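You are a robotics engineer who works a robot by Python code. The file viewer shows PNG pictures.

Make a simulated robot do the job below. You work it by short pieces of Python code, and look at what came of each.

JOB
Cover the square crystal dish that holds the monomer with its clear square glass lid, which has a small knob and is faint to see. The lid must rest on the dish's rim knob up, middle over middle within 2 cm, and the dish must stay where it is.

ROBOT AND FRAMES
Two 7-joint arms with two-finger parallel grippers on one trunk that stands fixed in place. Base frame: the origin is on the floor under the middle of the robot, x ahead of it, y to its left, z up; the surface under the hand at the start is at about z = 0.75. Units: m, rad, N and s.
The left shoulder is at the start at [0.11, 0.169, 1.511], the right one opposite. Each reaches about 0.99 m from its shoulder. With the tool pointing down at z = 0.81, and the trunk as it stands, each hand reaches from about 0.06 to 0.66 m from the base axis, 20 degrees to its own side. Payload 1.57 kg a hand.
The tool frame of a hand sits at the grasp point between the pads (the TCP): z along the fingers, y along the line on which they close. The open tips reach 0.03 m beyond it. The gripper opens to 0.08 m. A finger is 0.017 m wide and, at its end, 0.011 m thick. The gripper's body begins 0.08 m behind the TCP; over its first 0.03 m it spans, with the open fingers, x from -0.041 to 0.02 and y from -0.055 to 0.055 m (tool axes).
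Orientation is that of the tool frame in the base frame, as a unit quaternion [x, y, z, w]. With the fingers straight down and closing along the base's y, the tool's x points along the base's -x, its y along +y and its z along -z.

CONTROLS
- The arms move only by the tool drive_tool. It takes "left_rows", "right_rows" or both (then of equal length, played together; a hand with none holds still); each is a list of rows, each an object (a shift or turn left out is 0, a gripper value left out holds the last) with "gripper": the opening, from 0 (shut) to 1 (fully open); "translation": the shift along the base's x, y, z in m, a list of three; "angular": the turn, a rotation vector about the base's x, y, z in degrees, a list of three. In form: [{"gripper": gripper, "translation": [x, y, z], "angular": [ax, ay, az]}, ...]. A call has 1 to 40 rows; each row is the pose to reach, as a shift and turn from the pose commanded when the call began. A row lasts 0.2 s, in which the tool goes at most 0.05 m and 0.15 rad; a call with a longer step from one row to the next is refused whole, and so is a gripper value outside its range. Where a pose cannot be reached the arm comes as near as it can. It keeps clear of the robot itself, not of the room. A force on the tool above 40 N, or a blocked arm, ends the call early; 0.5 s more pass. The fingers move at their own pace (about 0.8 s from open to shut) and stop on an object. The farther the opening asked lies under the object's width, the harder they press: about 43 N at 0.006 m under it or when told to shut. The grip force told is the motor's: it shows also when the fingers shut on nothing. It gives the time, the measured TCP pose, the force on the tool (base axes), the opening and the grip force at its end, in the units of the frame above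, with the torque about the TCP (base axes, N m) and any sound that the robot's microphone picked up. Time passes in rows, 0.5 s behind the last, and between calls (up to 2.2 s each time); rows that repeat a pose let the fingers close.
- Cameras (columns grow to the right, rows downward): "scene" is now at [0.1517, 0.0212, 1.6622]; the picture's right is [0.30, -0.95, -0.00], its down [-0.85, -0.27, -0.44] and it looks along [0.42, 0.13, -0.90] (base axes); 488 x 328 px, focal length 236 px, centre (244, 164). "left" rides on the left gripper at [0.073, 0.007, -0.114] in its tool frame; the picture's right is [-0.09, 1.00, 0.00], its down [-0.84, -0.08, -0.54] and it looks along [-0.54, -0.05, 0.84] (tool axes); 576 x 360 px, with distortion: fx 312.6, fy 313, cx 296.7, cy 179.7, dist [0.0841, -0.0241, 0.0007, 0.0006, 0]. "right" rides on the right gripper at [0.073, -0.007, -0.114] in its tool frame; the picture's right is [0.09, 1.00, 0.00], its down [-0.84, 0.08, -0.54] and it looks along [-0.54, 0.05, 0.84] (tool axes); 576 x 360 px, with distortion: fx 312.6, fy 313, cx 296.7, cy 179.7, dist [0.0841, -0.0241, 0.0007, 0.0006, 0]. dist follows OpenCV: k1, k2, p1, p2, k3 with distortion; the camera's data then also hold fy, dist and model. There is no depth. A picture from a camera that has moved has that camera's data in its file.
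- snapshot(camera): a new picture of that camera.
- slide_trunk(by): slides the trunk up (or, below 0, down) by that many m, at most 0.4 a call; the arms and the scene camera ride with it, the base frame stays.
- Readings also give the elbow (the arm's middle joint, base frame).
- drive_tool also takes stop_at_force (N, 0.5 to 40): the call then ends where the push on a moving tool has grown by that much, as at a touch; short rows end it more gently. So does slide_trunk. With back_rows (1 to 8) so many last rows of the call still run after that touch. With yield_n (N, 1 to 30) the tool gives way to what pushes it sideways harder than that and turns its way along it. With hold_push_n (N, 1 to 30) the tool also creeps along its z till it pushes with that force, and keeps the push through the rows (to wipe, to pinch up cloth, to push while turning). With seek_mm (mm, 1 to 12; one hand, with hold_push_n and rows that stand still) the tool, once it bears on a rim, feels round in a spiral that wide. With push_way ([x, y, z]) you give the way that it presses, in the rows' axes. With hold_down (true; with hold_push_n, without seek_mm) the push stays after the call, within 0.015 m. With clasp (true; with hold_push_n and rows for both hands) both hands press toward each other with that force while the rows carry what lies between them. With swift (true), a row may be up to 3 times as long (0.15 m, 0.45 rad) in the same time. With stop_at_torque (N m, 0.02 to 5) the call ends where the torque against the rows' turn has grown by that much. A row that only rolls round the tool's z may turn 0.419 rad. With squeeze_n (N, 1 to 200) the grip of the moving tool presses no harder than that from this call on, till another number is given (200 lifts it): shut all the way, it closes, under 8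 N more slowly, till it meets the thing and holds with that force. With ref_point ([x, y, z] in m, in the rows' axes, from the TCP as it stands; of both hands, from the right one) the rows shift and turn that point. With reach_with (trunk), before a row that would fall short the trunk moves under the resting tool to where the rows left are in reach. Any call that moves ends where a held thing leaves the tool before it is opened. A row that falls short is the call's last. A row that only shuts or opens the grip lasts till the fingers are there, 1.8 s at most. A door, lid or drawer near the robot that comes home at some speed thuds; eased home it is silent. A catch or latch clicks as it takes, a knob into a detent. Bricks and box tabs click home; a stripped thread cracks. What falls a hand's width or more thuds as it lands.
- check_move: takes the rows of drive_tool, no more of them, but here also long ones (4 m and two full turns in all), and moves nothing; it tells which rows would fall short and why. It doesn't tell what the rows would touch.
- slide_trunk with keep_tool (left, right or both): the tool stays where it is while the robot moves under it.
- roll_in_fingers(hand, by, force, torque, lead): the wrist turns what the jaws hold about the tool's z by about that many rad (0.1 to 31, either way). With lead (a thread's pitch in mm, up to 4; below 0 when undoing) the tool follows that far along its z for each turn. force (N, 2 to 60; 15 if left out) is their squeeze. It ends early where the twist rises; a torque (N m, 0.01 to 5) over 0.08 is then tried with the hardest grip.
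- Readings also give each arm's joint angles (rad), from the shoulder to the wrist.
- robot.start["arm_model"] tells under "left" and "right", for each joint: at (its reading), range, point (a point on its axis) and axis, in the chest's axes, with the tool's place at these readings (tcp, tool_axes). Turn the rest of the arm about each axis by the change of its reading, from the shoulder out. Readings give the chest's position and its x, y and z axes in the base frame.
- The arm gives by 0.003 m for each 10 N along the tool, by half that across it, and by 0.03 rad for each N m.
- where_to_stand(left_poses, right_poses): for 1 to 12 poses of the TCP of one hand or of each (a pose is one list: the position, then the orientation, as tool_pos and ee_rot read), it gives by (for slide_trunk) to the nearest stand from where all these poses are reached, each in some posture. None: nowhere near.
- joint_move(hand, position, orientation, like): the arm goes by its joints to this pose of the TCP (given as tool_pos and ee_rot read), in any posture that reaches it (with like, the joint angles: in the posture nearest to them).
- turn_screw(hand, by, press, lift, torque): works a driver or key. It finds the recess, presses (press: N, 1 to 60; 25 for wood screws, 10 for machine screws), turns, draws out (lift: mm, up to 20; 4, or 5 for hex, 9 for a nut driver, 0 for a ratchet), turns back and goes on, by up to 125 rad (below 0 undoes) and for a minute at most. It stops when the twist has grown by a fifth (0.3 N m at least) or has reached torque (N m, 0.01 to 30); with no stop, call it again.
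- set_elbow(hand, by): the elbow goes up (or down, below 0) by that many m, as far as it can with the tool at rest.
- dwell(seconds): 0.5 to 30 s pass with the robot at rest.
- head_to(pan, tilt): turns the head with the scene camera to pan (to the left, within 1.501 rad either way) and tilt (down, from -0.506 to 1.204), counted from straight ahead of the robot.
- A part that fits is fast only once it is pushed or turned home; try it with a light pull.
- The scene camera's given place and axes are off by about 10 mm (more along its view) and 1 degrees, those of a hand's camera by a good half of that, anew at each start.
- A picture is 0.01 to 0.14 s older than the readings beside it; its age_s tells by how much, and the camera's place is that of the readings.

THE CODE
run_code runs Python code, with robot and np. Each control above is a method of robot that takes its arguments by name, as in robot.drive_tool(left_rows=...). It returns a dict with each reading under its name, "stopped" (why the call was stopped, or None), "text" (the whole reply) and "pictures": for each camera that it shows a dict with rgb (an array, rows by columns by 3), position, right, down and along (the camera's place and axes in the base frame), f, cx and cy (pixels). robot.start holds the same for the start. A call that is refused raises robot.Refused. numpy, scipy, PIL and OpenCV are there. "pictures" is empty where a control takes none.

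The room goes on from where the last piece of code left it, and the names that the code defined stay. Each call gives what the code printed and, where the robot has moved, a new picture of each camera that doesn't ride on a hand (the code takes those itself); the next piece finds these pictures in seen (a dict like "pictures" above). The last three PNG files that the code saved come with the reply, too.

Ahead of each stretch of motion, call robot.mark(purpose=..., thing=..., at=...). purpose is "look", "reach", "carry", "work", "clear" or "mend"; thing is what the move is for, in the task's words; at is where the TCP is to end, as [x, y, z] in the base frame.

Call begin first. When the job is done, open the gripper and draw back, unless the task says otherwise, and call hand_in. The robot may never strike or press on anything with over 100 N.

Request:
begin()

```text
The code runs in /workdir/runs/start0.
t: 0.0
left_tool_pos: [0.6416, 0.3117, 1.0118]
left_ee_rot: [0.002, 1.0, 0.0, -0.001]
left_wrist_force: [0.0, 0.8, 0.7]
left_wrist_torque: [-0.02, -0.03, 0.04]
left_width: 0.0797
left_grip_force: 0.0
left_joint angles: [-0.51, 0.374, 0.531, 0.119, 0.401, -0.597, -0.415]
left_elbow: [0.4579, 0.233, 1.2701]
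right_tool_pos: [0.6755, -0.2282, 0.9725]
right_ee_rot: [0.0, 1.0, 0.001, -0.001]
right_wrist_force: [-0.2, -0.3, 0.4]
right_wrist_torque: [0.01, -0.01, 0.01]
right_width: 0.0799
right_grip_force: 0.0
right_joint angles: [-0.44, 0.524, 0.372, -0.082, 0.003, -0.412, -0.307]
right_elbow: [0.5049, -0.1774, 1.3178]
trunk travel left (down, up): [-0.825, 0.065]
chest position: [0.0053, 0.0003, 1.4247]
chest axes: [[1.0, -0.0002, -0.0035], [0.0002, 1.0, -0.0002], [0.0035, 0.0002, 1.0]]
head pan, tilt: [0.307, 1.108]
at 0 s; pictures: scene
```

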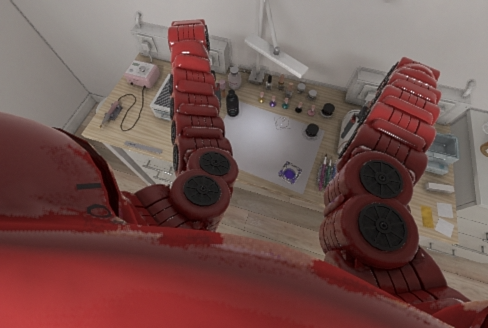

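```python
from PIL import Image
import numpy as np, cv2
print(robot.start.keys())
p=robot.start['pictures']['scene']
print({k:v for k,v in p.items() if k!='rgb'})
def save(rgb,name,box=None,s=1):
    im=Image.fromarray(np.asarray(rgb).astype(np.uint8))
    if box: im=im.crop(box)
    if s!=1: im=im.resize((int(im.width*s),int(im.height*s)),Image.BICUBIC)
    im.save(name)
save(p['rgb'],'s.png',(210,60,370,210),6)
L=robot.snapshot(camera='left'); R=robot.snapshot(camera='right')
print(L['text'])
pl=L['pictures']['left']; pr=R['pictures']['right']
print({k:v for k,v in pl.items() if k!='rgb'})
print({k:v for k,v in pr.items() if k!='rgb'})
save(pl['rgb'],'l.png',s=2); save(pr['rgb'],'r.png',s=2)
```

```text
dict_keys(['stopped', 'text', 't', 'left_tool_pos', 'left_ee_rot', 'left_wrist_force', 'left_wrist_torque', 'left_width', 'left_grip_force', 'left_joint angles', 'left_elbow', 'right_tool_pos', 'right_ee_rot', 'right_wrist_force', 'right_wrist_torque', 'right_width', 'right_grip_force', 'right_joint angles', 'right_elbow', 'trunk travel left (down, up)', 'chest position', 'chest axes', 'head pan, tilt', 'pictures', 'arm_model'])
{'position': array([0.1517, 0.0212, 1.6622]), 'right': array([ 3.021e-01, -9.533e-01, -9.000e-04]), 'down': array([-0.855 , -0.2705, -0.4425]), 'along': array([ 0.4216,  0.1344, -0.8968]), 'f': 236.0, 'cx': 244.0, 'cy': 164.0, 'age_s': 0.133}
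taken
{'position': array([0.5693, 0.3177, 1.1255]), 'right': array([9.390e-02, 9.956e-01, 7.000e-04]), 'down': array([ 0.8367, -0.0793,  0.542 ]), 'along': array([ 0.5396, -0.0503, -0.8404]), 'f': 312.6, 'cx': 296.7, 'cy': 179.7, 'fy': 313.0, 'dist': array([ 0.0841, -0.0241,  0.0007,  0.0006,  0.    ]), 'model': 'radial', 'age_s': 0.132}
{'position': array([ 0.6009, -0.233 ,  1.0875]), 'right': array([-0.0925,  0.9957,  0.0017]), 'down': array([0.8379, 0.0769, 0.5404]), 'along': array([ 0.538 ,  0.0514, -0.8413]), 'f': 312.6, 'cx': 296.7, 'cy': 179.7, 'fy': 313.0, 'dist': array([ 0.0841, -0.0241,  0.0007,  0.0006,  0.    ]), 'model': 'radial', 'age_s': 0.109}
at 0 s; pictures: s.png, l.png, r.png
```

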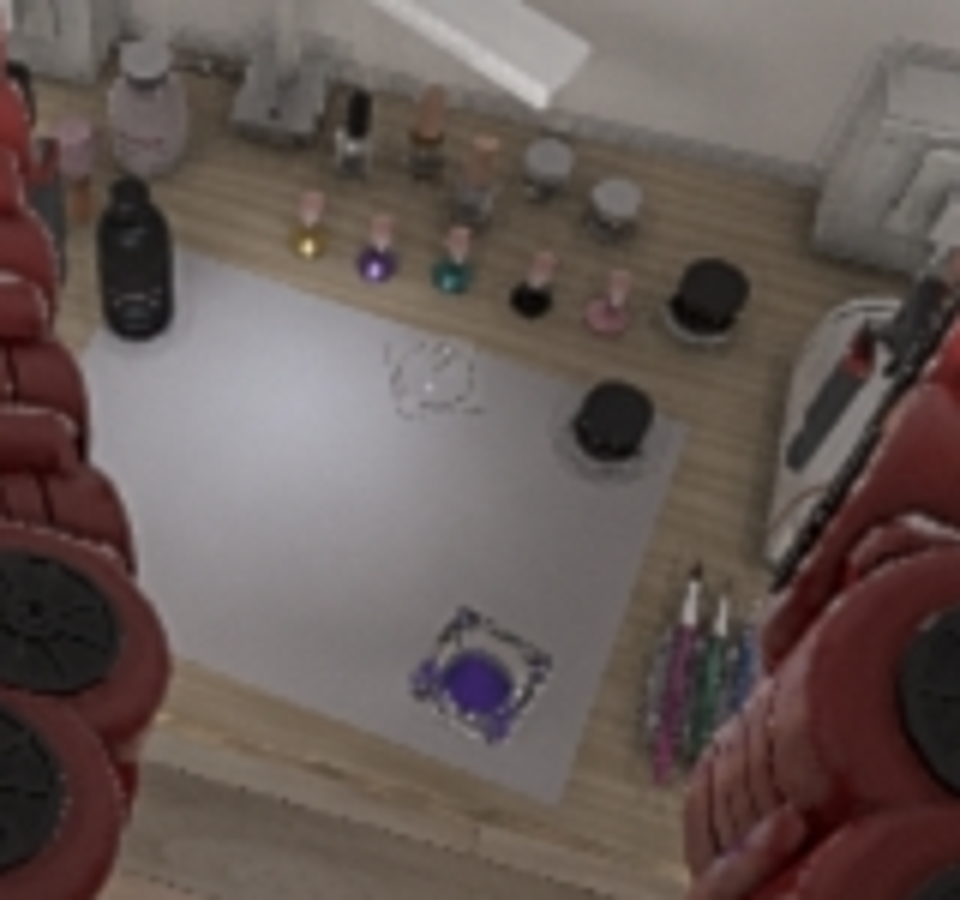

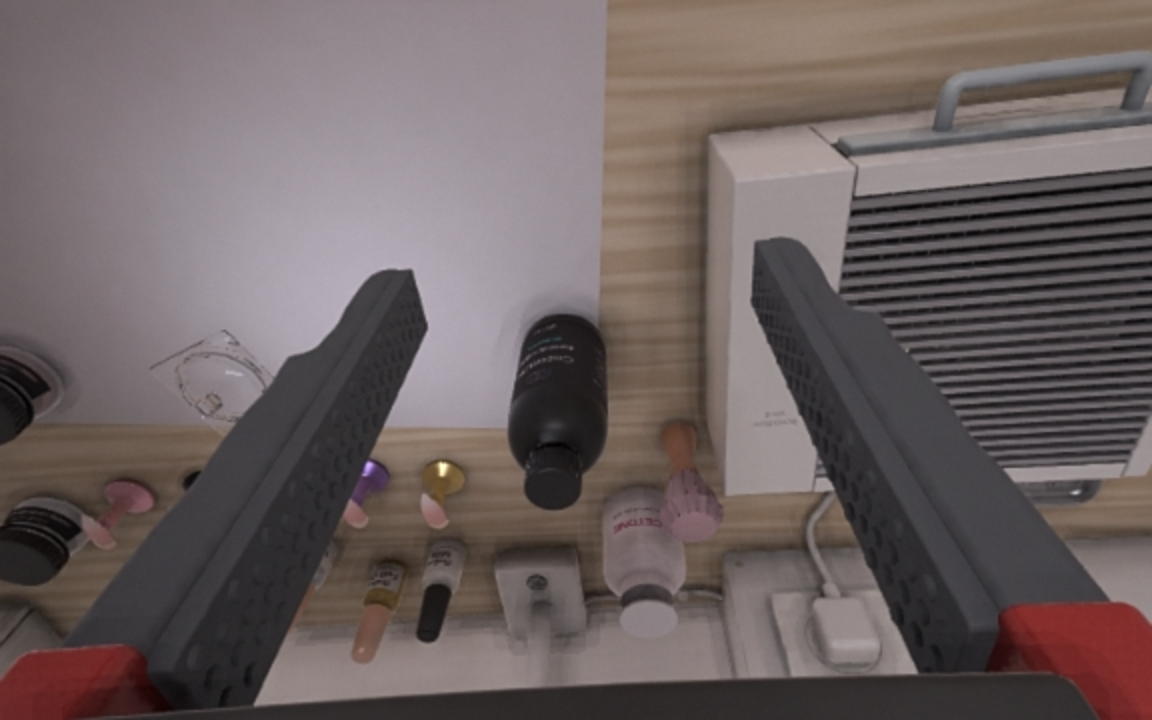

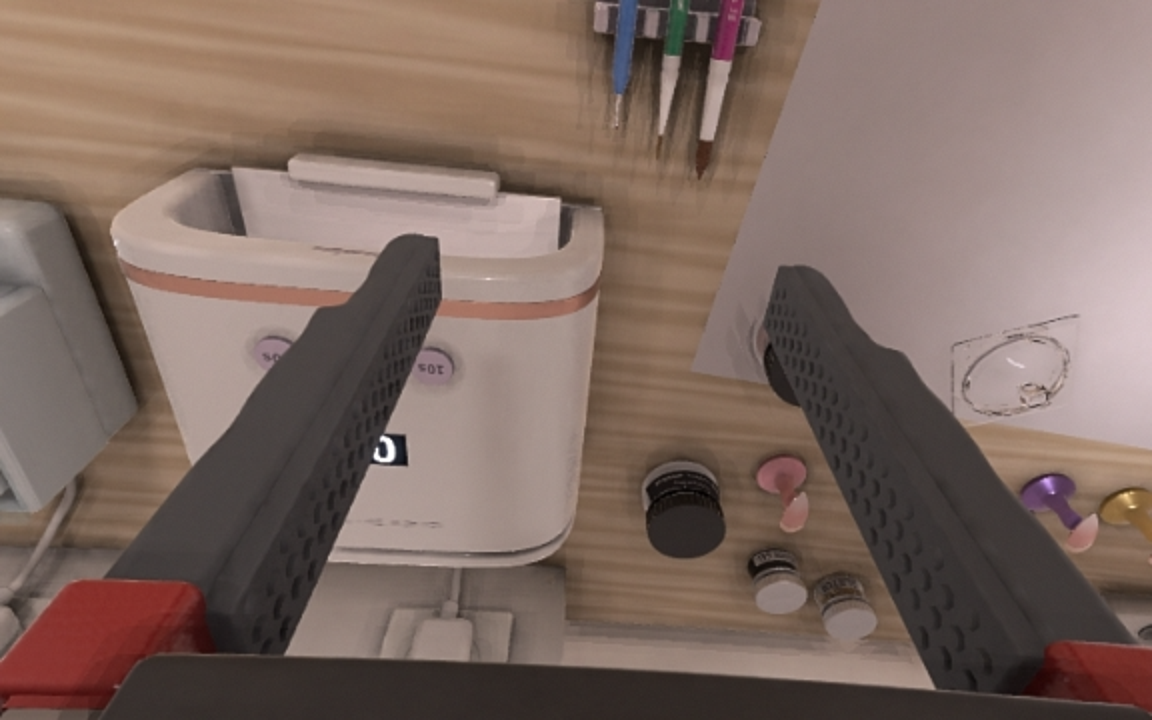

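```python
save(pl['rgb'],'l.png',(65,150,155,230),12); save(pr['rgb'],'r.png',(465,145,555,225),12)
S=robot.snapshot(camera='scene'); ps=S['pictures']['scene']
save(ps['rgb'],'s.png',(265,105,325,195),12)
```

```text
at 0 s; pictures: l.png, r.png, s.png
```

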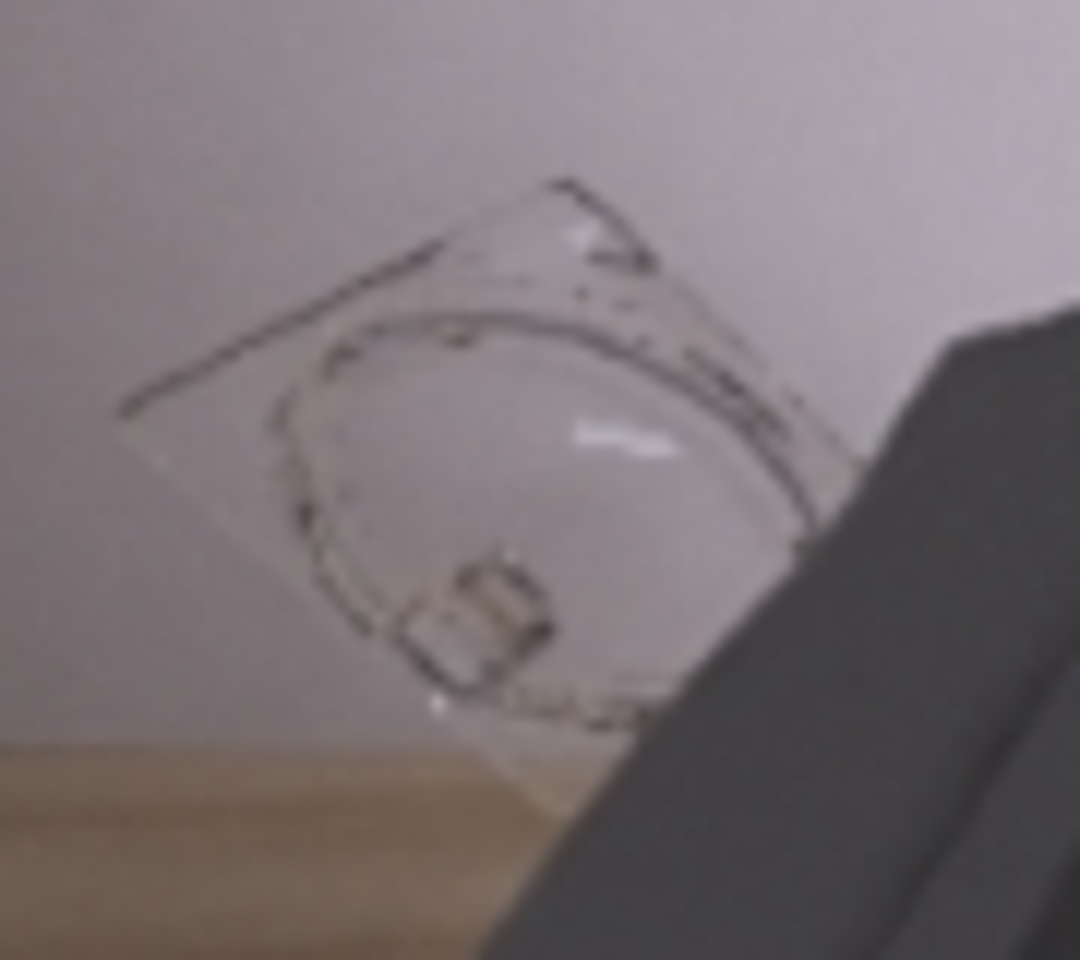

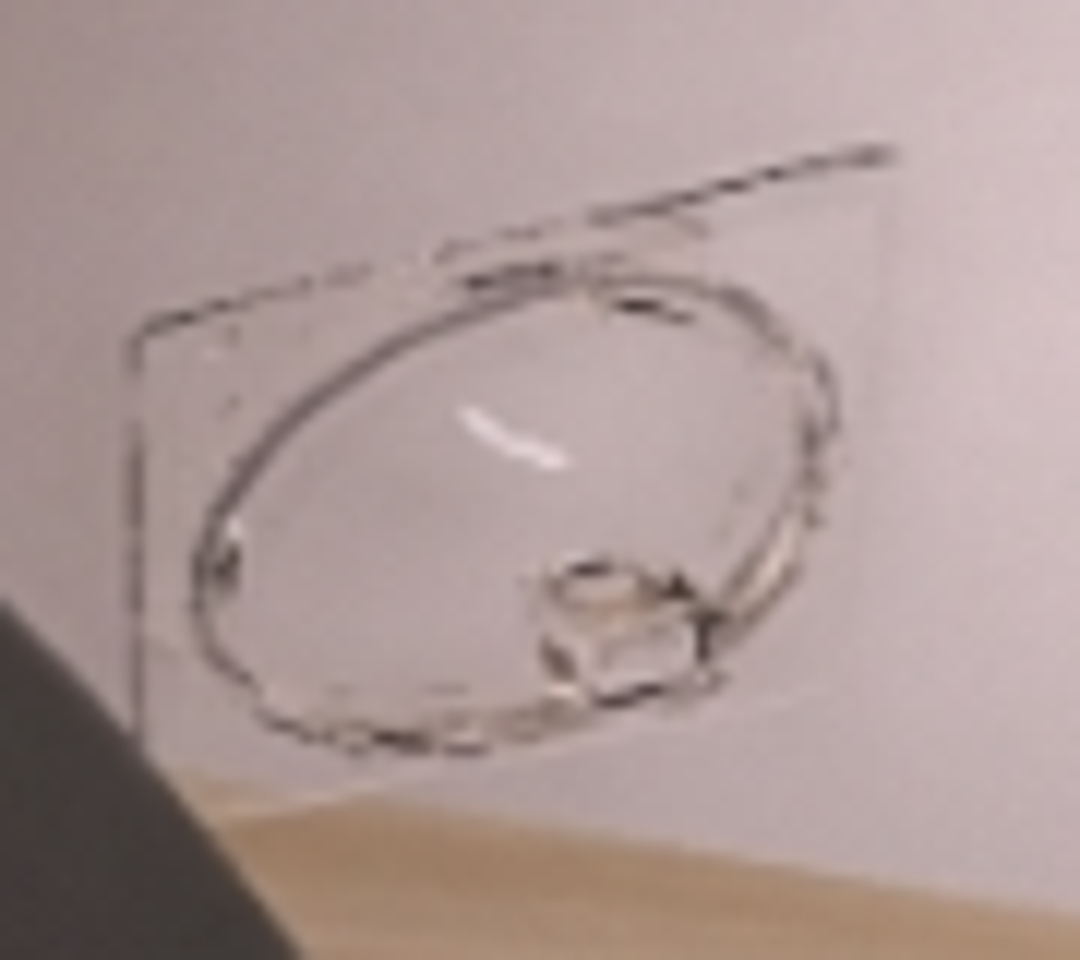

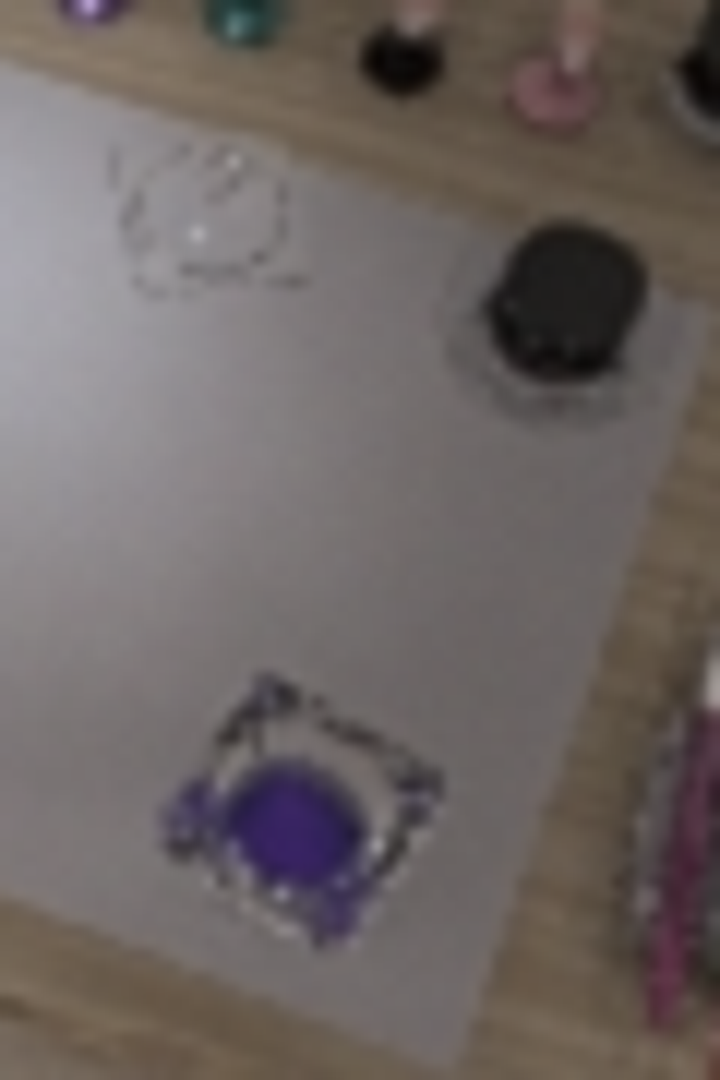

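```python
def ray(p,u,v):
    if 'dist' in p:
        K=np.array([[p['f'],0,p['cx']],[0,p['fy'],p['cy']],[0,0,1]])
        x,y=cv2.undistortPoints(np.array([[[u,v]]],float),K,np.array(p['dist']))[0,0]
    else: x=(u-p['cx'])/p['f']; y=(v-p['cy'])/p['f']
    d=x*np.array(p['right'])+y*np.array(p['down'])+np.array(p['along'])
    return np.array(p['position']),d/np.linalg.norm(d)
def onz(p,u,v,z):
    o,d=ray(p,u,v); return o+d*(z-o[2])/d[2]
def tri(*rs):
    A=np.zeros((3,3));b=np.zeros(3)
    for o,d in rs:
        M=np.eye(3)-np.outer(d,d);A+=M;b+=M@o
    X=np.linalg.solve(A,b)
    return X,[np.linalg.norm(np.cross(X-o,d)) for o,d in rs]
def proj(p,X):
    d=np.array(X)-p['position']; c=np.array([d@p['right'],d@p['down'],d@p['along']])
    if 'dist' in p:
        K=np.array([[p['f'],0,p['cx']],[0,p['fy'],p['cy']],[0,0,1]])
        return cv2.projectPoints(c[None],np.zeros(3),np.zeros(3),K,np.array(p['dist']))[0][0,0]
    return np.array([p['cx']+p['f']*c[0]/c[2],p['cy']+p['f']*c[1]/c[2]])
np.set_printoptions(precision=4,suppress=True)
l=lambda u,v:(65+u/12-.5,150+v/12-.5); r=lambda u,v:(465+u/12-.5,145+v/12-.5); s=lambda u,v:(265+u/12-.5,105+v/12-.5)
print('cornerA',tri(ray(pl,*l(118,415)),ray(pr,*r(138,335))))
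print('cornerB',tri(ray(pl,*l(565,180)),ray(pr,*r(895,150))))
print('knob top',tri(ray(pl,*l(450,650)),ray(pr,*r(650,660))))
for z in (0.75,0.755):
  print(z)
  for uv in [(118,415),(565,180),(570,825)]: print('l',onz(pl,*l(*uv),z))
  for uv in [(138,335),(895,150),(865,685),(135,845)]: print('r',onz(pr,*r(*uv),z))
  for uv in [(310,280),(140,295),(105,145)]: print('s',onz(ps,*s(*uv),z))
print('mat corner', tri(ray(pr,692/2,371/2),ray(ps,*s(715,300))))
print('pink stand', tri(ray(pr,782/2,475/2),ray(pl,128/2,497/2)),tri(ray(pr,782/2,475/2),ray(pl,128/2,497/2),ray(ps,*s(552,95))))
print('gold stand', tri(ray(pr,1128/2,508/2),ray(pl,443/2,478/2)))
for z in (0.75,0.77,0.79):
  print(z)
  for uv in [(265,675),(445,775),(335,945),(160,845),(295,825)]: print('dish',onz(ps,*s(*uv),z))
```

```text
cornerA (array([ 0.7794, -0.002 ,  0.7633]), [np.float64(0.000865351534852862), np.float64(0.000865351534852798)])
cornerB (array([0.7538, 0.0583, 0.7635]), [np.float64(0.0013635699361218003), np.float64(0.001363569936121972)])
knob top (array([0.7968, 0.0408, 0.789 ]), [np.float64(0.0012834292463382495), np.float64(0.0012834292463381706)])
0.75
l [ 0.7882 -0.0141  0.75  ]
l [0.7623 0.0482 0.75  ]
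l [0.8528 0.0111 0.75  ]
r [0.7857 0.0072 0.75  ]
r [0.7587 0.0699 0.75  ]
r [0.8216 0.0991 0.75  ]
r [0.8507 0.033  0.75  ]
s [0.8249 0.0088 0.75  ]
s [0.7982 0.07   0.75  ]
s [0.8639 0.1009 0.75  ]
0.755
l [ 0.7853 -0.0097  0.755 ]
l [0.7598 0.0518 0.755 ]
l [0.849  0.0152 0.755 ]
r [0.783  0.0036 0.755 ]
r [0.7563 0.0654 0.755 ]
r [0.8184 0.0942 0.755 ]
r [0.847  0.0291 0.755 ]
s [0.8212 0.0088 0.755 ]
s [0.7947 0.0697 0.755 ]
s [0.86   0.1005 0.755 ]
mat corner (array([ 0.8343, -0.1435,  0.759 ]), [np.float64(0.017627520376421756), np.float64(0.017627520376422127)])
pink stand (array([ 0.8937, -0.0733,  0.7612]), [np.float64(0.0008026095664022925), np.float64(0.0008026095664024689)]) (array([ 0.901 , -0.0686,  0.7677]), [np.float64(0.011468167388662617), np.float64(0.00970868224967394), np.float64(0.0208037218478655)])
gold stand (array([0.8997, 0.1687, 0.761 ]), [np.float64(0.0017555914355184355), np.float64(0.001755591435518677)])
0.75
dish [ 0.6513 -0.0135  0.75  ]
dish [ 0.6316 -0.0835  0.75  ]
dish [ 0.5563 -0.0602  0.75  ]
dish [0.5746 0.0065 0.75  ]
dish [ 0.5965 -0.037   0.75  ]
0.77
dish [ 0.6403 -0.0127  0.77  ]
dish [ 0.621  -0.0812  0.77  ]
dish [ 0.5474 -0.0584  0.77  ]
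dish [0.5654 0.0068 0.77  ]
dish [ 0.5867 -0.0357  0.77  ]
0.79
dish [ 0.6294 -0.012   0.79  ]
dish [ 0.6105 -0.0789  0.79  ]
dish [ 0.5385 -0.0566  0.79  ]
dish [0.5561 0.0071 0.79  ]
dish [ 0.577  -0.0344  0.79  ]
at 0 s; pictures: none, as the robot has not moved
```

```python
save(ps['rgb'],'s.png',(150,0,390,160),5)
from scipy.spatial.transform import Rotation as Rot
def quat(yaw,tilt=0):
    # tilt>0: fingers lean forward (+x)
    R0=Rot.from_quat([0,1,0,0])
    return Rot.from_euler('z',yaw,degrees=True)*Rot.from_euler('y',-tilt,degrees=True)*R0
for hand in ('left','right'):
  for tilt in (0,15,30):
    P=[[0.797,0.041,0.805,*quat(23,tilt).as_quat()],[0.797,0.041,0.88,*quat(23,tilt).as_quat()],[0.55,-0.04,0.84,*quat(-16,tilt).as_quat()]]
    P=[[float(x) for x in q] for q in P]
    try: print(hand,tilt,robot.where_to_stand(**{hand+'_poses':P})['text'])
    except Exception as e: print(e)
print(robot.start['arm_model'])
```

```text
left 0 by: None
left 15 by: None
left 30 by: -0.3
right 0 by: None
right 15 by: None
right 30 by: -0.2
{'left': {'at': [-0.50999, 0.37367, 0.53145, 0.11816, 0.4009, -0.59743, -0.41469], 'range': [[-2.46091, 2.46091], [-0.41888, 0.64577], [-0.62832, 0.62832], [-0.29671, 0.64577], [-2.86234, 2.86234], [-0.68068, 0.68068], [-3.00197, 3.00197]], 'point': [[0.1048, 0.1691, 0.086], [0.1579, 0.1397, -0.0947], [0.2566, 0.1181, -0.141], [0.4536, 0.2328, -0.1515], [0.505, 0.2554, -0.1386], [0.6328, 0.3113, -0.1946], [0.6331, 0.3114, -0.2546]], 'axis': [[-0.0035, -0.0002, 1.0], [-1.4645, -2.6182, -0.0056], [0.7525, -0.4248, 1.8037], [1.8023, -3.2343, -1.5136], [-0.8921, -0.3919, -0.2249], [1.2053, -2.7472, 0.0059], [-0.0059, -0.0004, 1.0]], 'slides': [False, False, False, False, False, False, False], 'tcp': [0.634, 0.3114, -0.4096], 'tool_axes':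 [[-1.0, 0.0013, -0.0059], [0.0013, 1.0, 0.0004], [0.0059, 0.0004, -1.0]]}, 'right': {'at': [-0.43947, 0.52273, 0.37228, -0.08255, 0.00401, -0.41242, -0.30753], 'range': [[-2.46091, 2.46091], [-0.41888, 0.64577], [-0.62832, 0.62832], [-0.29671, 0.64577], [-2.86234, 2.86234], [-0.68068, 0.68068], [-3.00197, 3.00197]], 'point': [[0.1048, -0.1697, 0.0859], [0.1764, -0.1362, -0.0776], [0.286, -0.1079, -0.0775], [0.5031, -0.1763, -0.1055], [0.555, -0.1927, -0.1241], [0.6671, -0.2277, -0.2333], [0.6674, -0.2276, -0.2933]], 'axis': [[0.0035, 0.0002, -1.0], [1.2763, -2.715, 0.0039], [0.0023, -0.0018, -2.0], [-1.2021, -3.8151, 0.002], [0.9026, -0.2846, -0.3231], [-0.9053, -2.8601, -0.0099], [0.0051, 0.0019, -1.0]], 'slides': [False, False, False, False, False, False, False], 'tcp': [0.6682, -0.2273, -0.4483], 'tool_axes': [[-1.0, -0.0009, -0.0051], [-0.0009, 1.0, 0.0018], [0.0051, 0.0019, -1.0]]}}
at 0 s; pictures: scene, s.png
```

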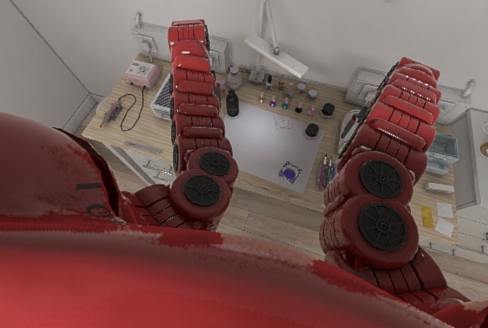

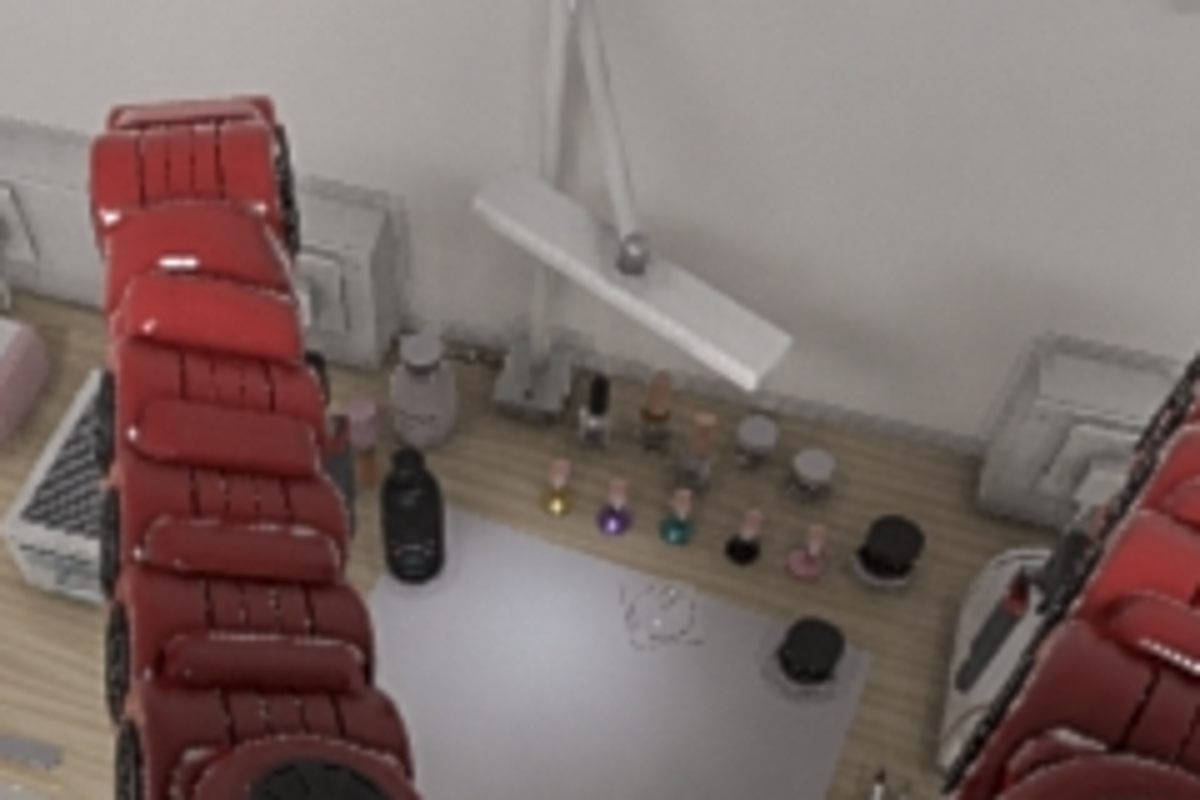

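```python
knob=np.array([0.797,0.041,0.783])
def pose(pt,yaw,tilt,back=0.024):
    R=quat(yaw,tilt); return [float(x) for x in (*(np.array(pt)-back*R.apply([0,0,1])),*R.as_quat())]
print(quat(23,30).apply([0,0,1]))
for tilt in (0,10,15,20,25,30,35,40,45):
    out=[]
    for P in ([pose(knob,23,tilt)],[pose(knob+[0,0,0.06],23,tilt)],[pose([0.55,-0.04,0.82],-16,tilt)],[pose(knob,23,tilt),pose(knob+[0,0,0.06],23,tilt),pose([0.55,-0.04,0.82],-16,tilt),pose([0.55,-0.04,0.88],-16,tilt)]):
        out.append(robot.where_to_stand(right_poses=P)['text'])
    print(tilt,out)
```

```text
[ 0.4603  0.1954 -0.866 ]
0 ['by: None', 'by: None', 'by: -0.1', 'by: None']
10 ['by: None', 'by: None', 'by: -0.1', 'by: None']
15 ['by: None', 'by: None', 'by: 0.0', 'by: None']
20 ['by: None', 'by: None', 'by: 0.0', 'by: None']
25 ['by: -0.5', 'by: -0.4', 'by: 0.0', 'by: None']
30 ['by: -0.4', 'by: -0.3', 'by: 0.0', 'by: -0.2']
35 ['by: -0.4', 'by: -0.3', 'by: 0.0', 'by: -0.2']
40 ['by: -0.3', 'by: -0.3', 'by: 0.0', 'by: -0.2']
45 ['by: -0.3', 'by: -0.3', 'by: 0.0', 'by: -0.2']
at 0 s; pictures: scene
```

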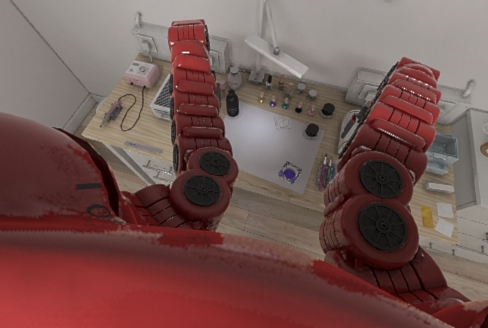

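```python
from scipy.optimize import least_squares
AM=robot.start['arm_model']; C0=np.array(robot.start['chest position'])
def fk(hand,q,dz=0):
    m=AM[hand]; R=np.eye(3); t=np.zeros(3); pts=[]
    for i in range(7):
        p=np.array(m['point'][i]); pts.append(R@p+t)
        Ri=Rot.from_rotvec(np.array(m['axis'][i])*(q[i]-m['at'][i])).as_matrix()
        t=R@(p-Ri@p)+t; R=R@Ri
    o=C0+[0,0,dz]
    return R@np.array(m['tcp'])+t+o, R@np.array(m['tool_axes']).T, np.array(pts)+o
def ik(hand,P,dz,q0=None):
    m=AM[hand]; q0=np.array(m['at'] if q0 is None else q0); rg=np.array(m['range']); w=np.linalg.norm(m['axis'],axis=1)
    Rt=Rot.from_quat(P[3:])
    def f(q):
        p,R,_=fk(hand,q,dz)
        return np.r_[(p-P[:3])*100,(Rot.from_matrix(R)*Rt.inv()).as_rotvec()*20,(q-q0)*w*0.05]
    s_=least_squares(f,np.clip(q0,rg[:,0]+1e-3,rg[:,1]-1e-3),bounds=(rg[:,0],rg[:,1]))
    return s_.x,np.linalg.norm(s_.fun[:3])/100,fk(hand,s_.x,dz)[2]
for dz in (-0.2,-0.25,-0.3):
  for tilt in (25,30,35):
    q,e,pts=ik('right',np.array(pose(knob,23,tilt)),dz)
    q2,e2,pts2=ik('right',np.array(pose([0.55,-0.04,0.82],-16,tilt)),dz,q)
    print(dz,tilt,'lid',round(e,4),q.round(2),pts[3].round(2),'| dish',round(e2,4),q2.round(2),pts2[3].round(2))
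  q,e,pts=ik('left',np.r_[robot.start['left_tool_pos'],robot.start['left_ee_rot']],dz); print('left',e,q,pts[3])
  q,e,pts=ik('right',np.r_[robot.start['right_tool_pos'],robot.start['right_ee_rot']],dz); print('right',e,q,pts[3])
```

```text
-0.2 25 lid 0.0021 [-0.39  0.46  0.06  0.06  0.08 -0.39 -0.14] [ 0.5  -0.06  1.06] | dish 0.0535 [-1.32  0.65  0.63 -0.3  -1.42 -0.21  1.6 ] [0.4  0.02 1.19]
-0.2 30 lid 0.0 [-0.61  0.49  0.22 -0.01  0.2  -0.3  -0.31] [ 0.5  -0.05  1.09] | dish 0.051 [-1.36  0.65  0.63 -0.3  -1.48 -0.22  1.7 ] [0.4  0.03 1.19]
-0.2 35 lid 0.0 [-0.71  0.49  0.31 -0.05  0.33 -0.25 -0.48] [ 0.49 -0.04  1.09] | dish 0.0494 [-1.4   0.65  0.63 -0.3  -1.54 -0.24  1.78] [0.39 0.04 1.19]
left 1.2677593073533682e-06 [-0.4728  0.5929  0.4465  0.0853 -0.1837 -0.6807 -0.4967] [0.4656 0.217  1.2217]
right 2.6054701788495066e-06 [-0.698   0.6458  0.5251  0.0158 -0.3263 -0.6051 -0.4022] [ 0.4793 -0.1451  1.2021]
-0.25 25 lid 0.0 [-0.56  0.52  0.19 -0.    0.1  -0.38 -0.24] [ 0.51 -0.04  1.07] | dish 0.0716 [-1.41  0.65  0.63 -0.16 -0.92 -0.35  0.97] [0.39 0.05 1.14]
-0.25 30 lid 0.0 [-0.7   0.54  0.29 -0.05  0.16 -0.31 -0.36] [ 0.5  -0.04  1.08] | dish 0.0774 [-1.39  0.65  0.6  -0.3  -1.53 -0.27  1.81] [0.39 0.06 1.14]
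-0.25 35 lid 0.0 [-0.78  0.54  0.37 -0.07  0.24 -0.26 -0.5 ] [ 0.49 -0.04  1.09] | dish 0.0728 [-1.47  0.65  0.63 -0.3  -1.64 -0.29  1.93] [0.37 0.06 1.14]
left 4.258847288928852e-05 [-0.304   0.6458  0.3198  0.0448 -0.2441 -0.6807 -0.4182] [0.4588 0.2311 1.2217]
right 2.6531834690583393e-06 [-0.6791  0.6458  0.4951  0.0675 -0.3407 -0.6766 -0.4335] [ 0.4836 -0.1397  1.1563]
-0.3 25 lid 0.0 [-0.62  0.57  0.23 -0.02  0.05 -0.39 -0.26] [ 0.5  -0.04  1.06] | dish 0.0727 [-1.44  0.65  0.63 -0.02 -0.71 -0.53  0.52] [0.38 0.06 1.09]
-0.3 30 lid 0.0 [-0.74  0.58  0.33 -0.06  0.07 -0.33 -0.36] [ 0.49 -0.04  1.07] | dish 0.0785 [-1.49  0.65  0.63 -0.05 -0.82 -0.49  0.68] [0.37 0.07 1.09]
-0.3 35 lid 0.0 [-0.82  0.59  0.4  -0.08  0.11 -0.28 -0.47] [ 0.48 -0.04  1.08] | dish 0.0846 [-1.54  0.65  0.63 -0.11 -1.04 -0.42  1.05] [0.36 0.08 1.09]
left 0.023882394199344032 [ 0.4566  0.6458 -0.1442  0.0477  0.1329 -0.6807 -0.1221] [0.4368 0.2912 1.1842]
right 0.026740064719117967 [-0.6915  0.6458  0.4755  0.0929 -0.3963 -0.6807 -0.4422] [ 0.4853 -0.1268  1.109 ]
at 0 s; pictures: none, as the robot has not moved
```

```python
rng=np.random.default_rng(0)
def allik(hand,P,dz,n=14):
    rg=np.array(AM[hand]['range']); out=[]
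    for k in range(n):
        q0=rng.uniform(rg[:,0],rg[:,1])*np.array([.6,1,1,1,.5,1,.5])
        q,e,pts=ik(hand,np.array(P),dz,q0)
        if e<0.002: out.append((q,pts[3]))
    return out
for hand in ('right','left'):
  for dz in (-0.1,-0.2,-0.25):
    print(hand,dz)
    for q,el in allik(hand,pose([0.55,-0.04,0.82],-16,30),dz)[:5]: print('  dish',q.round(2),el.round(2))
    for q,el in allik(hand,pose(knob,23,30),dz)[:4]: print('  lid ',q.round(2),el.round(2))
```

```text
right -0.1
  dish [ 1.13  0.13 -0.63 -0.15  1.16  0.33 -1.64] [ 0.34 -0.19  1.07]
  dish [-1.05  0.06  0.4   0.32 -2.83  0.44 -1.96] [ 0.32 -0.18  0.98]
  dish [ 1.77 -0.41 -0.5   0.23 -0.68  0.03 -1.73] [ 0.31 -0.05  1.19]
  dish [-1.68 -0.19  0.62  0.24 -2.13  0.29 -1.51] [ 0.35 -0.19  1.11]
  dish [ 1.67 -0.39 -0.52  0.23 -0.49  0.02 -1.86] [ 0.3  -0.05  1.19]
right -0.2
  dish [-0.41  0.21 -0.33  0.53 -1.15 -0.68  0.05] [0.27 0.03 0.89]
  dish [-0.09  0.16 -0.63  0.46 -1.44 -0.54  0.06] [0.23 0.04 0.97]
  dish [-0.42  0.21 -0.32  0.53 -1.14 -0.68  0.06] [0.27 0.03 0.89]
  dish [-0.36  0.2  -0.38  0.52 -1.21 -0.65  0.04] [0.26 0.03 0.91]
  dish [-0.42  0.21 -0.32  0.53 -1.14 -0.68  0.06] [0.27 0.03 0.89]
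  lid  [-0.46  0.4   0.11  0.16  0.15 -0.44 -0.13] [ 0.48 -0.07  1.  ]
  lid  [-0.09  0.45 -0.16  0.06 -0.06 -0.36 -0.01] [ 0.5  -0.09  1.05]
  lid  [-0.38  0.51  0.06 -0.05  0.1  -0.27 -0.19] [ 0.51 -0.06  1.1 ]
  lid  [-0.1   0.43 -0.15  0.09 -0.06 -0.38 -0.02] [ 0.49 -0.08  1.03]
right -0.25
  dish [-1.12  0.1   0.63  0.37 -2.41  0.56 -1.93] [ 0.37 -0.18  0.92]
  dish [-0.43  0.25 -0.02  0.44  2.72  0.68 -2.68] [ 0.38 -0.06  0.83]
  dish [-0.16  0.23 -0.63  0.48 -1.55 -0.6  -0.02] [0.25 0.05 0.94]
  dish [ 1.65 -0.15 -0.63 -0.19  0.59  0.47 -2.11] [ 0.31 -0.16  0.95]
  dish [-0.19  0.23 -0.6   0.49 -1.53 -0.61 -0.03] [0.25 0.05 0.93]
  lid  [-0.44  0.4   0.1   0.21  0.14 -0.51 -0.11] [ 0.49 -0.07  0.95]
  lid  [-0.27  0.56 -0.02 -0.09  0.06 -0.27 -0.11] [ 0.52 -0.07  1.1 ]
  lid  [-0.16  0.42 -0.11  0.18 -0.05 -0.49 -0.05] [ 0.49 -0.08  0.97]
  lid  [-0.42  0.4   0.09  0.21  0.13 -0.51 -0.1 ] [ 0.49 -0.07  0.95]
left -0.1
  dish [-1.06  0.04  0.63  0.5   0.85 -0.53  1.16] [0.38 0.18 1.06]
  dish [-0.53  0.1  -0.15  0.55 -0.46 -0.65 -0.03] [0.26 0.04 0.94]
  dish [-0.03  0.06 -0.63  0.44 -1.08 -0.45 -0.43] [ 0.24 -0.02  1.06]
  dish [-0.61  0.48  0.08 -0.29  0.29  0.08 -0.11] [ 0.47 -0.    1.22]
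  dish [-0.5   0.48  0.01 -0.29  0.39  0.08 -0.21] [0.47 0.01 1.22]
left -0.2
  dish [-0.45  0.19 -0.41  0.57 -1.08 -0.68 -0.48] [ 0.26 -0.05  0.93]
  dish [-0.45  0.19 -0.41  0.57 -1.08 -0.68 -0.48] [ 0.26 -0.05  0.93]
  dish [ 1.83 -0.31 -0.44 -0.1   0.34  0.34 -2.86] [0.28 0.09 0.95]
  dish [ 0.27  0.57 -0.5  -0.3   1.47  0.04 -1.03] [0.42 0.09 1.2 ]
  dish [-0.87  0.16  0.63  0.57  1.11 -0.66  1.14] [0.41 0.19 0.99]
left -0.25
  dish [-0.29  0.23 -0.63  0.54 -1.39 -0.62 -0.56] [ 0.25 -0.06  0.97]
  dish [-0.4   0.24 -0.51  0.56 -1.32 -0.68 -0.58] [ 0.27 -0.07  0.94]
  dish [-0.4   0.24 -0.51  0.56 -1.32 -0.68 -0.58] [ 0.27 -0.07  0.94]
  dish [-0.29  0.23 -0.63  0.54 -1.39 -0.62 -0.56] [ 0.25 -0.06  0.97]
  dish [ 2.46 -0.37 -0.15 -0.17  0.05  0.43 -2.98] [0.3  0.07 0.9 ]
at 0 s; pictures: none, as the robot has not moved
```

```python
for hand in ('right','left'):
  for tilt in (28,32):
    q,e,pts=ik(hand,np.r_[robot.start[hand+'_tool_pos'],robot.start[hand+'_ee_rot']],-0.22)
    q,e,pts=ik(hand,np.array(pose(knob,23,tilt)),-0.22,q); print(hand,tilt,'lid',round(e,4),q.round(2),pts[3].round(2))
    q,e,pts=ik(hand,np.array(pose([0.70,0.01,0.86],8,tilt)),-0.22,q); print('  mid',round(e,4),q.round(2),pts[3].round(2))
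    for dz in (-0.1,-0.05,0,0.04):
        q1,e,pts=ik(hand,np.array(pose([0.70,0.01,0.86],8,tilt)),dz,q); print('   ',dz,'mid',round(e,4),q1.round(2),pts[3].round(2))
        q2,e,pts=ik(hand,np.array(pose([0.55,-0.04,0.87],-16,tilt)),dz,q1); print('      above',round(e,4),q2.round(2),pts[3].round(2))
        q2,e,pts=ik(hand,np.array(pose([0.55,-0.04,0.82],-16,tilt)),dz,q2); print('      dish',round(e,4),q2.round(2),pts[3].round(2))
```

```text
right 28 lid 0.0 [-0.68  0.46  0.27  0.06  0.22 -0.39 -0.27] [ 0.49 -0.04  1.04]
  mid 0.0149 [-1.23  0.65  0.63 -0.07 -0.34 -0.33 -0.09] [ 0.42 -0.    1.17]
    -0.1 mid 0.0 [-1.15  0.53  0.59 -0.12  0.13 -0.21 -0.25] [ 0.44 -0.01  1.22]
      above 0.0286 [-1.32  0.62  0.63 -0.3  -1.37 -0.16  1.59] [0.41 0.02 1.27]
      dish 0.0141 [-1.44  0.52  0.63 -0.29 -1.37 -0.07  1.8 ] [0.38 0.06 1.22]
    -0.05 mid 0.0 [-1.07  0.46  0.51 -0.11  0.33 -0.19 -0.28] [ 0.44 -0.01  1.23]
      above 0.0141 [-1.44  0.52  0.63 -0.29 -1.36 -0.07  1.8 ] [0.38 0.06 1.27]
      dish 0.0 [-1.53  0.41  0.58 -0.26 -1.13 -0.    1.86] [0.35 0.08 1.2 ]
    0 mid 0.0 [-0.97  0.41  0.42 -0.08  0.42 -0.19 -0.21] [ 0.45 -0.01  1.23]
      above 0.0 [-1.4   0.45  0.63 -0.25 -0.21 -0.03  0.68] [0.39 0.04 1.28]
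      dish 0.0 [-1.25  0.4   0.47 -0.23 -0.09 -0.01  0.77] [0.4  0.05 1.23]
    0.04 mid 0.0 [-0.85  0.37  0.31 -0.04  0.33 -0.19 -0.03] [ 0.44 -0.02  1.23]
      above 0.0035 [-1.46  0.36  0.63 -0.21  0.74 -0.07 -0.08] [0.37 0.03 1.28]
      dish 0.0 [-1.62  0.22  0.58 -0.17  1.25 -0.13 -0.11] [0.33 0.03 1.21]
right 32 lid 0.0 [-0.81  0.45  0.37  0.05  0.33 -0.36 -0.35] [ 0.48 -0.04  1.04]
  mid 0.0222 [-1.24  0.65  0.63 -0.09 -0.37 -0.29 -0.04] [ 0.42 -0.    1.17]
    -0.1 mid 0.0 [-1.15  0.53  0.6  -0.14  0.17 -0.16 -0.33] [ 0.44 -0.02  1.23]
      above 0.0329 [-1.39  0.59  0.63 -0.3  -1.49 -0.17  1.79] [0.39 0.05 1.26]
      dish 0.0193 [-1.57  0.47  0.63 -0.27 -1.37 -0.07  1.98] [0.35 0.08 1.19]
    -0.05 mid 0.0 [-1.14  0.45  0.56 -0.11  0.5  -0.16 -0.43] [ 0.43 -0.01  1.22]
      above 0.0193 [-1.57  0.47  0.63 -0.27 -1.37 -0.07  1.97] [0.35 0.08 1.24]
      dish 0.0 [-1.66  0.36  0.59 -0.25 -1.1   0.01  2.  ] [0.32 0.09 1.18]
    0 mid 0.0 [-1.07  0.38  0.47 -0.08  0.6  -0.17 -0.33] [ 0.43 -0.01  1.22]
      above 0.0 [-1.52  0.42  0.63 -0.24 -0.34 -0.02  0.96] [0.36 0.06 1.26]
      dish 0.0 [-1.41  0.36  0.5  -0.22 -0.2  -0.01  1.04] [0.36 0.07 1.21]
    0.04 mid 0.0 [-0.89  0.36  0.34 -0.06  0.44 -0.15 -0.14] [ 0.44 -0.02  1.23]
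      above 0.0041 [-1.58  0.33  0.63 -0.2   0.72 -0.07  0.1 ] [0.35 0.05 1.26]
      dish 0.0 [-1.76  0.18  0.57 -0.16  1.27 -0.13  0.08] [0.31 0.03 1.2 ]
left 28 lid 0.0133 [-0.47  0.41  0.07  0.14 -0.28 -0.45  0.74] [0.48 0.05 1.04]
  mid 0.0 [-0.19  0.59 -0.21 -0.14 -0.33 -0.29  0.93] [0.45 0.04 1.21]
    -0.1 mid 0.0 [-0.25  0.48 -0.17 -0.1  -0.55 -0.25  1.08] [0.47 0.03 1.23]
      above 0.0033 [ 0.09  0.51 -0.63 -0.26 -1.07 -0.15  1.85] [0.36 0.01 1.26]
      dish 0.0005 [ 0.18  0.42 -0.63 -0.3  -1.75 -0.2   2.39] [0.38 0.03 1.22]
    -0.05 mid 0.0 [-0.3   0.43 -0.13 -0.06 -0.57 -0.25  1.05] [0.47 0.03 1.23]
      above 0.0005 [ 0.18  0.42 -0.63 -0.3  -1.75 -0.2   2.39] [0.38 0.03 1.27]
      dish 0.0 [ 0.17  0.36 -0.56 -0.28 -1.9  -0.24  2.34] [0.4  0.04 1.22]
    0 mid 0.0 [-0.37  0.37 -0.07  0.01 -0.49 -0.27  0.91] [0.46 0.03 1.22]
      above 0.0 [-1.02  0.42  0.26 -0.23 -0.32  0.03  0.61] [ 0.42 -0.06  1.27]
      dish 0.0 [-0.97  0.36  0.2  -0.18 -0.28  0.01  0.66] [ 0.41 -0.06  1.22]
    0.04 mid 0.0022 [-0.57  0.28  0.07  0.14 -0.21 -0.34  0.69] [0.43 0.04 1.18]
      above 0.0 [-0.94  0.38  0.2  -0.19 -0.22  0.02  0.55] [ 0.42 -0.05  1.27]
      dish 0.0 [-0.91  0.33  0.16 -0.13 -0.18 -0.01  0.58] [ 0.4  -0.04  1.22]
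left 32 lid 0.0086 [-0.49  0.4   0.06  0.14 -0.34 -0.44  0.79] [0.48 0.04 1.03]
  mid 0.0 [-0.29  0.3  -0.23  0.42 -0.73 -0.68  0.2 ] [0.41 0.01 0.95]
    -0.1 mid 0.0 [-0.29  0.24 -0.18  0.37 -0.59 -0.57  0.37] [0.38 0.03 1.02]
      above 0.0 [-0.53  0.13 -0.25  0.58 -0.71 -0.68 -0.24] [ 0.26 -0.01  0.96]
      dish 0.0 [-0.48  0.1  -0.24  0.55 -0.59 -0.61 -0.15] [0.24 0.02 0.95]
    -0.05 mid 0.0 [-0.31  0.23 -0.15  0.33 -0.52 -0.51  0.46] [0.38 0.05 1.06]
      above 0.0 [-0.52  0.1  -0.18  0.56 -0.5  -0.63 -0.06] [0.25 0.03 0.99]
      dish 0.0 [-0.49  0.07 -0.16  0.51 -0.42 -0.56  0.02] [0.24 0.05 0.98]
    0 mid 0.0 [-0.36  0.23 -0.09  0.27 -0.45 -0.44  0.59] [0.39 0.05 1.1 ]
      above 0.0 [-0.52  0.07 -0.12  0.52 -0.37 -0.57  0.07] [0.25 0.06 1.02]
      dish 0.0 [-0.51  0.06 -0.11  0.46 -0.32 -0.5   0.15] [0.24 0.07 1.02]
    0.04 mid 0.0 [-0.51  0.25  0.02  0.18 -0.34 -0.35  0.74] [0.41 0.05 1.16]
      above 0.0 [-0.62  0.06 -0.01  0.48 -0.19 -0.53  0.28] [0.26 0.1  1.05]
      dish 0.0 [-0.63  0.06 -0.    0.42 -0.19 -0.45  0.34] [0.26 0.1  1.05]
at 0 s; pictures: none, as the robot has not moved
```

```python
robot.mark(purpose="reach",thing="glass lid",at=[0.786,0.036,0.804])
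r1=robot.slide_trunk(by=-0.22,keep_tool='both')
print(r1['text'])
ps2=robot.snapshot(camera='scene')['pictures']['scene']
print({k:v for k,v in ps2.items() if k!='rgb'})
save(ps2['rgb'],'s.png',(160,0,400,200),5)
```

```text
t: 3.7
left_tool_pos: [0.6404, 0.3116, 1.0116]
left_ee_rot: [0.002, 1.0, 0.0, -0.001]
left_wrist_force: [0.6, -0.4, 0.2]
left_wrist_torque: [0.0, -0.02, 0.01]
left_width: 0.0797
left_grip_force: 0.1
left_joint angles: [-0.552, 0.611, 0.517, 0.096, -0.255, -0.691, -0.593]
left_elbow: [0.4809, 0.205, 1.2281]
right_tool_pos: [0.6738, -0.227, 0.9723]
right_ee_rot: [-0.001, 1.0, 0.001, -0.002]
right_wrist_force: [0.2, -0.4, -0.3]
right_wrist_torque: [0.02, 0.0, -0.02]
right_width: 0.0799
right_grip_force: 0.1
right_joint angles: [-0.646, 0.644, 0.489, 0.007, -0.305, -0.6, -0.372]
right_elbow: [0.4916, -0.1566, 1.2356]
trunk travel left (down, up): [-0.605, 0.285]
chest position: [0.0034, 0.0006, 1.2089]
chest axes: [[1.0, 0.0, -0.0034], [0.0, 1.0, -0.0002], [0.0034, 0.0002, 1.0]]
head pan, tilt: [0.307, 1.108]
{'position': array([0.1509, 0.0212, 1.445 ]), 'right': array([ 0.3023, -0.9532, -0.0008]), 'down': array([-0.8549, -0.2707, -0.4425]), 'along': array([ 0.4216,  0.1345, -0.8968]), 'f': 236.0, 'cx': 244.0, 'cy': 164.0, 'age_s': 0.131}
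at 4 s; pictures: scene, s.png
```

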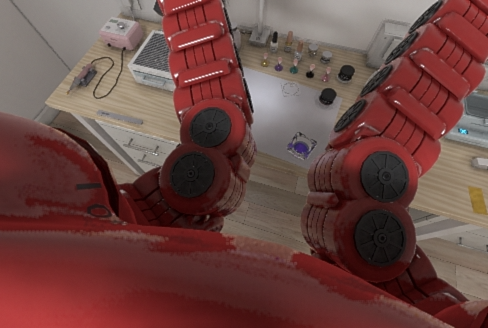

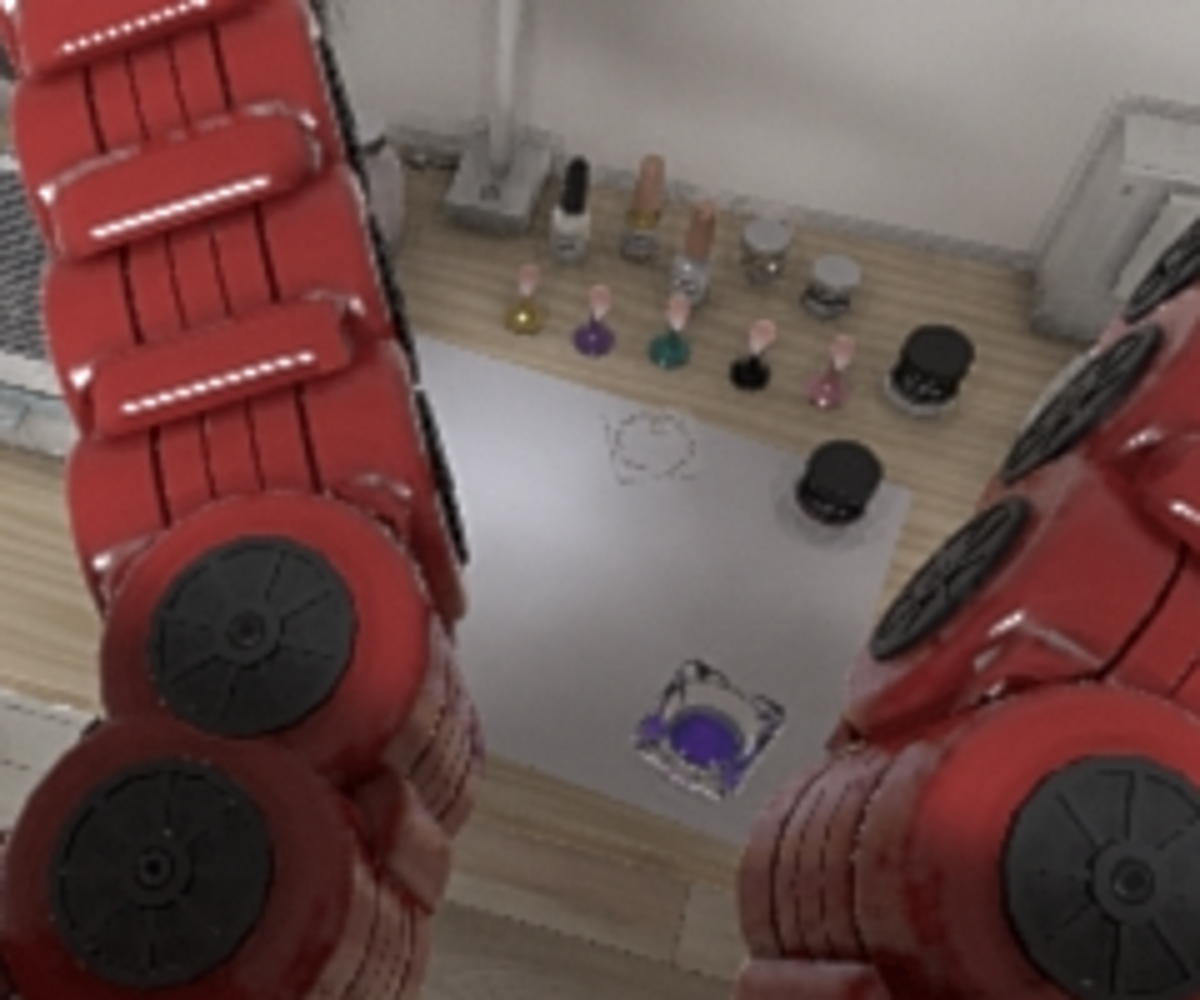

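```python
robot.mark(purpose="look",thing="desk lamp above the lid",at=[0.674,-0.227,0.972])
h=robot.head_to(pan=0.1,tilt=0.82)
ps3=robot.snapshot(camera='scene')['pictures']['scene']
print({k:v for k,v in ps3.items() if k!='rgb'})
save(ps3['rgb'],'s.png',(130,0,370,260),4)
save(ps2['rgb'],'s2.png',(280,122,325,167),20)
```

```text
{'position': array([0.1746, 0.0093, 1.4681]), 'right': array([ 0.1   , -0.995 , -0.0002]), 'down': array([-0.7302, -0.0733, -0.6793]), 'along': array([ 0.6759,  0.068 , -0.7339]), 'f': 236.0, 'cx': 244.0, 'cy': 164.0, 'age_s': 0.117}
at 5 s; pictures: scene, s.png, s2.png
```

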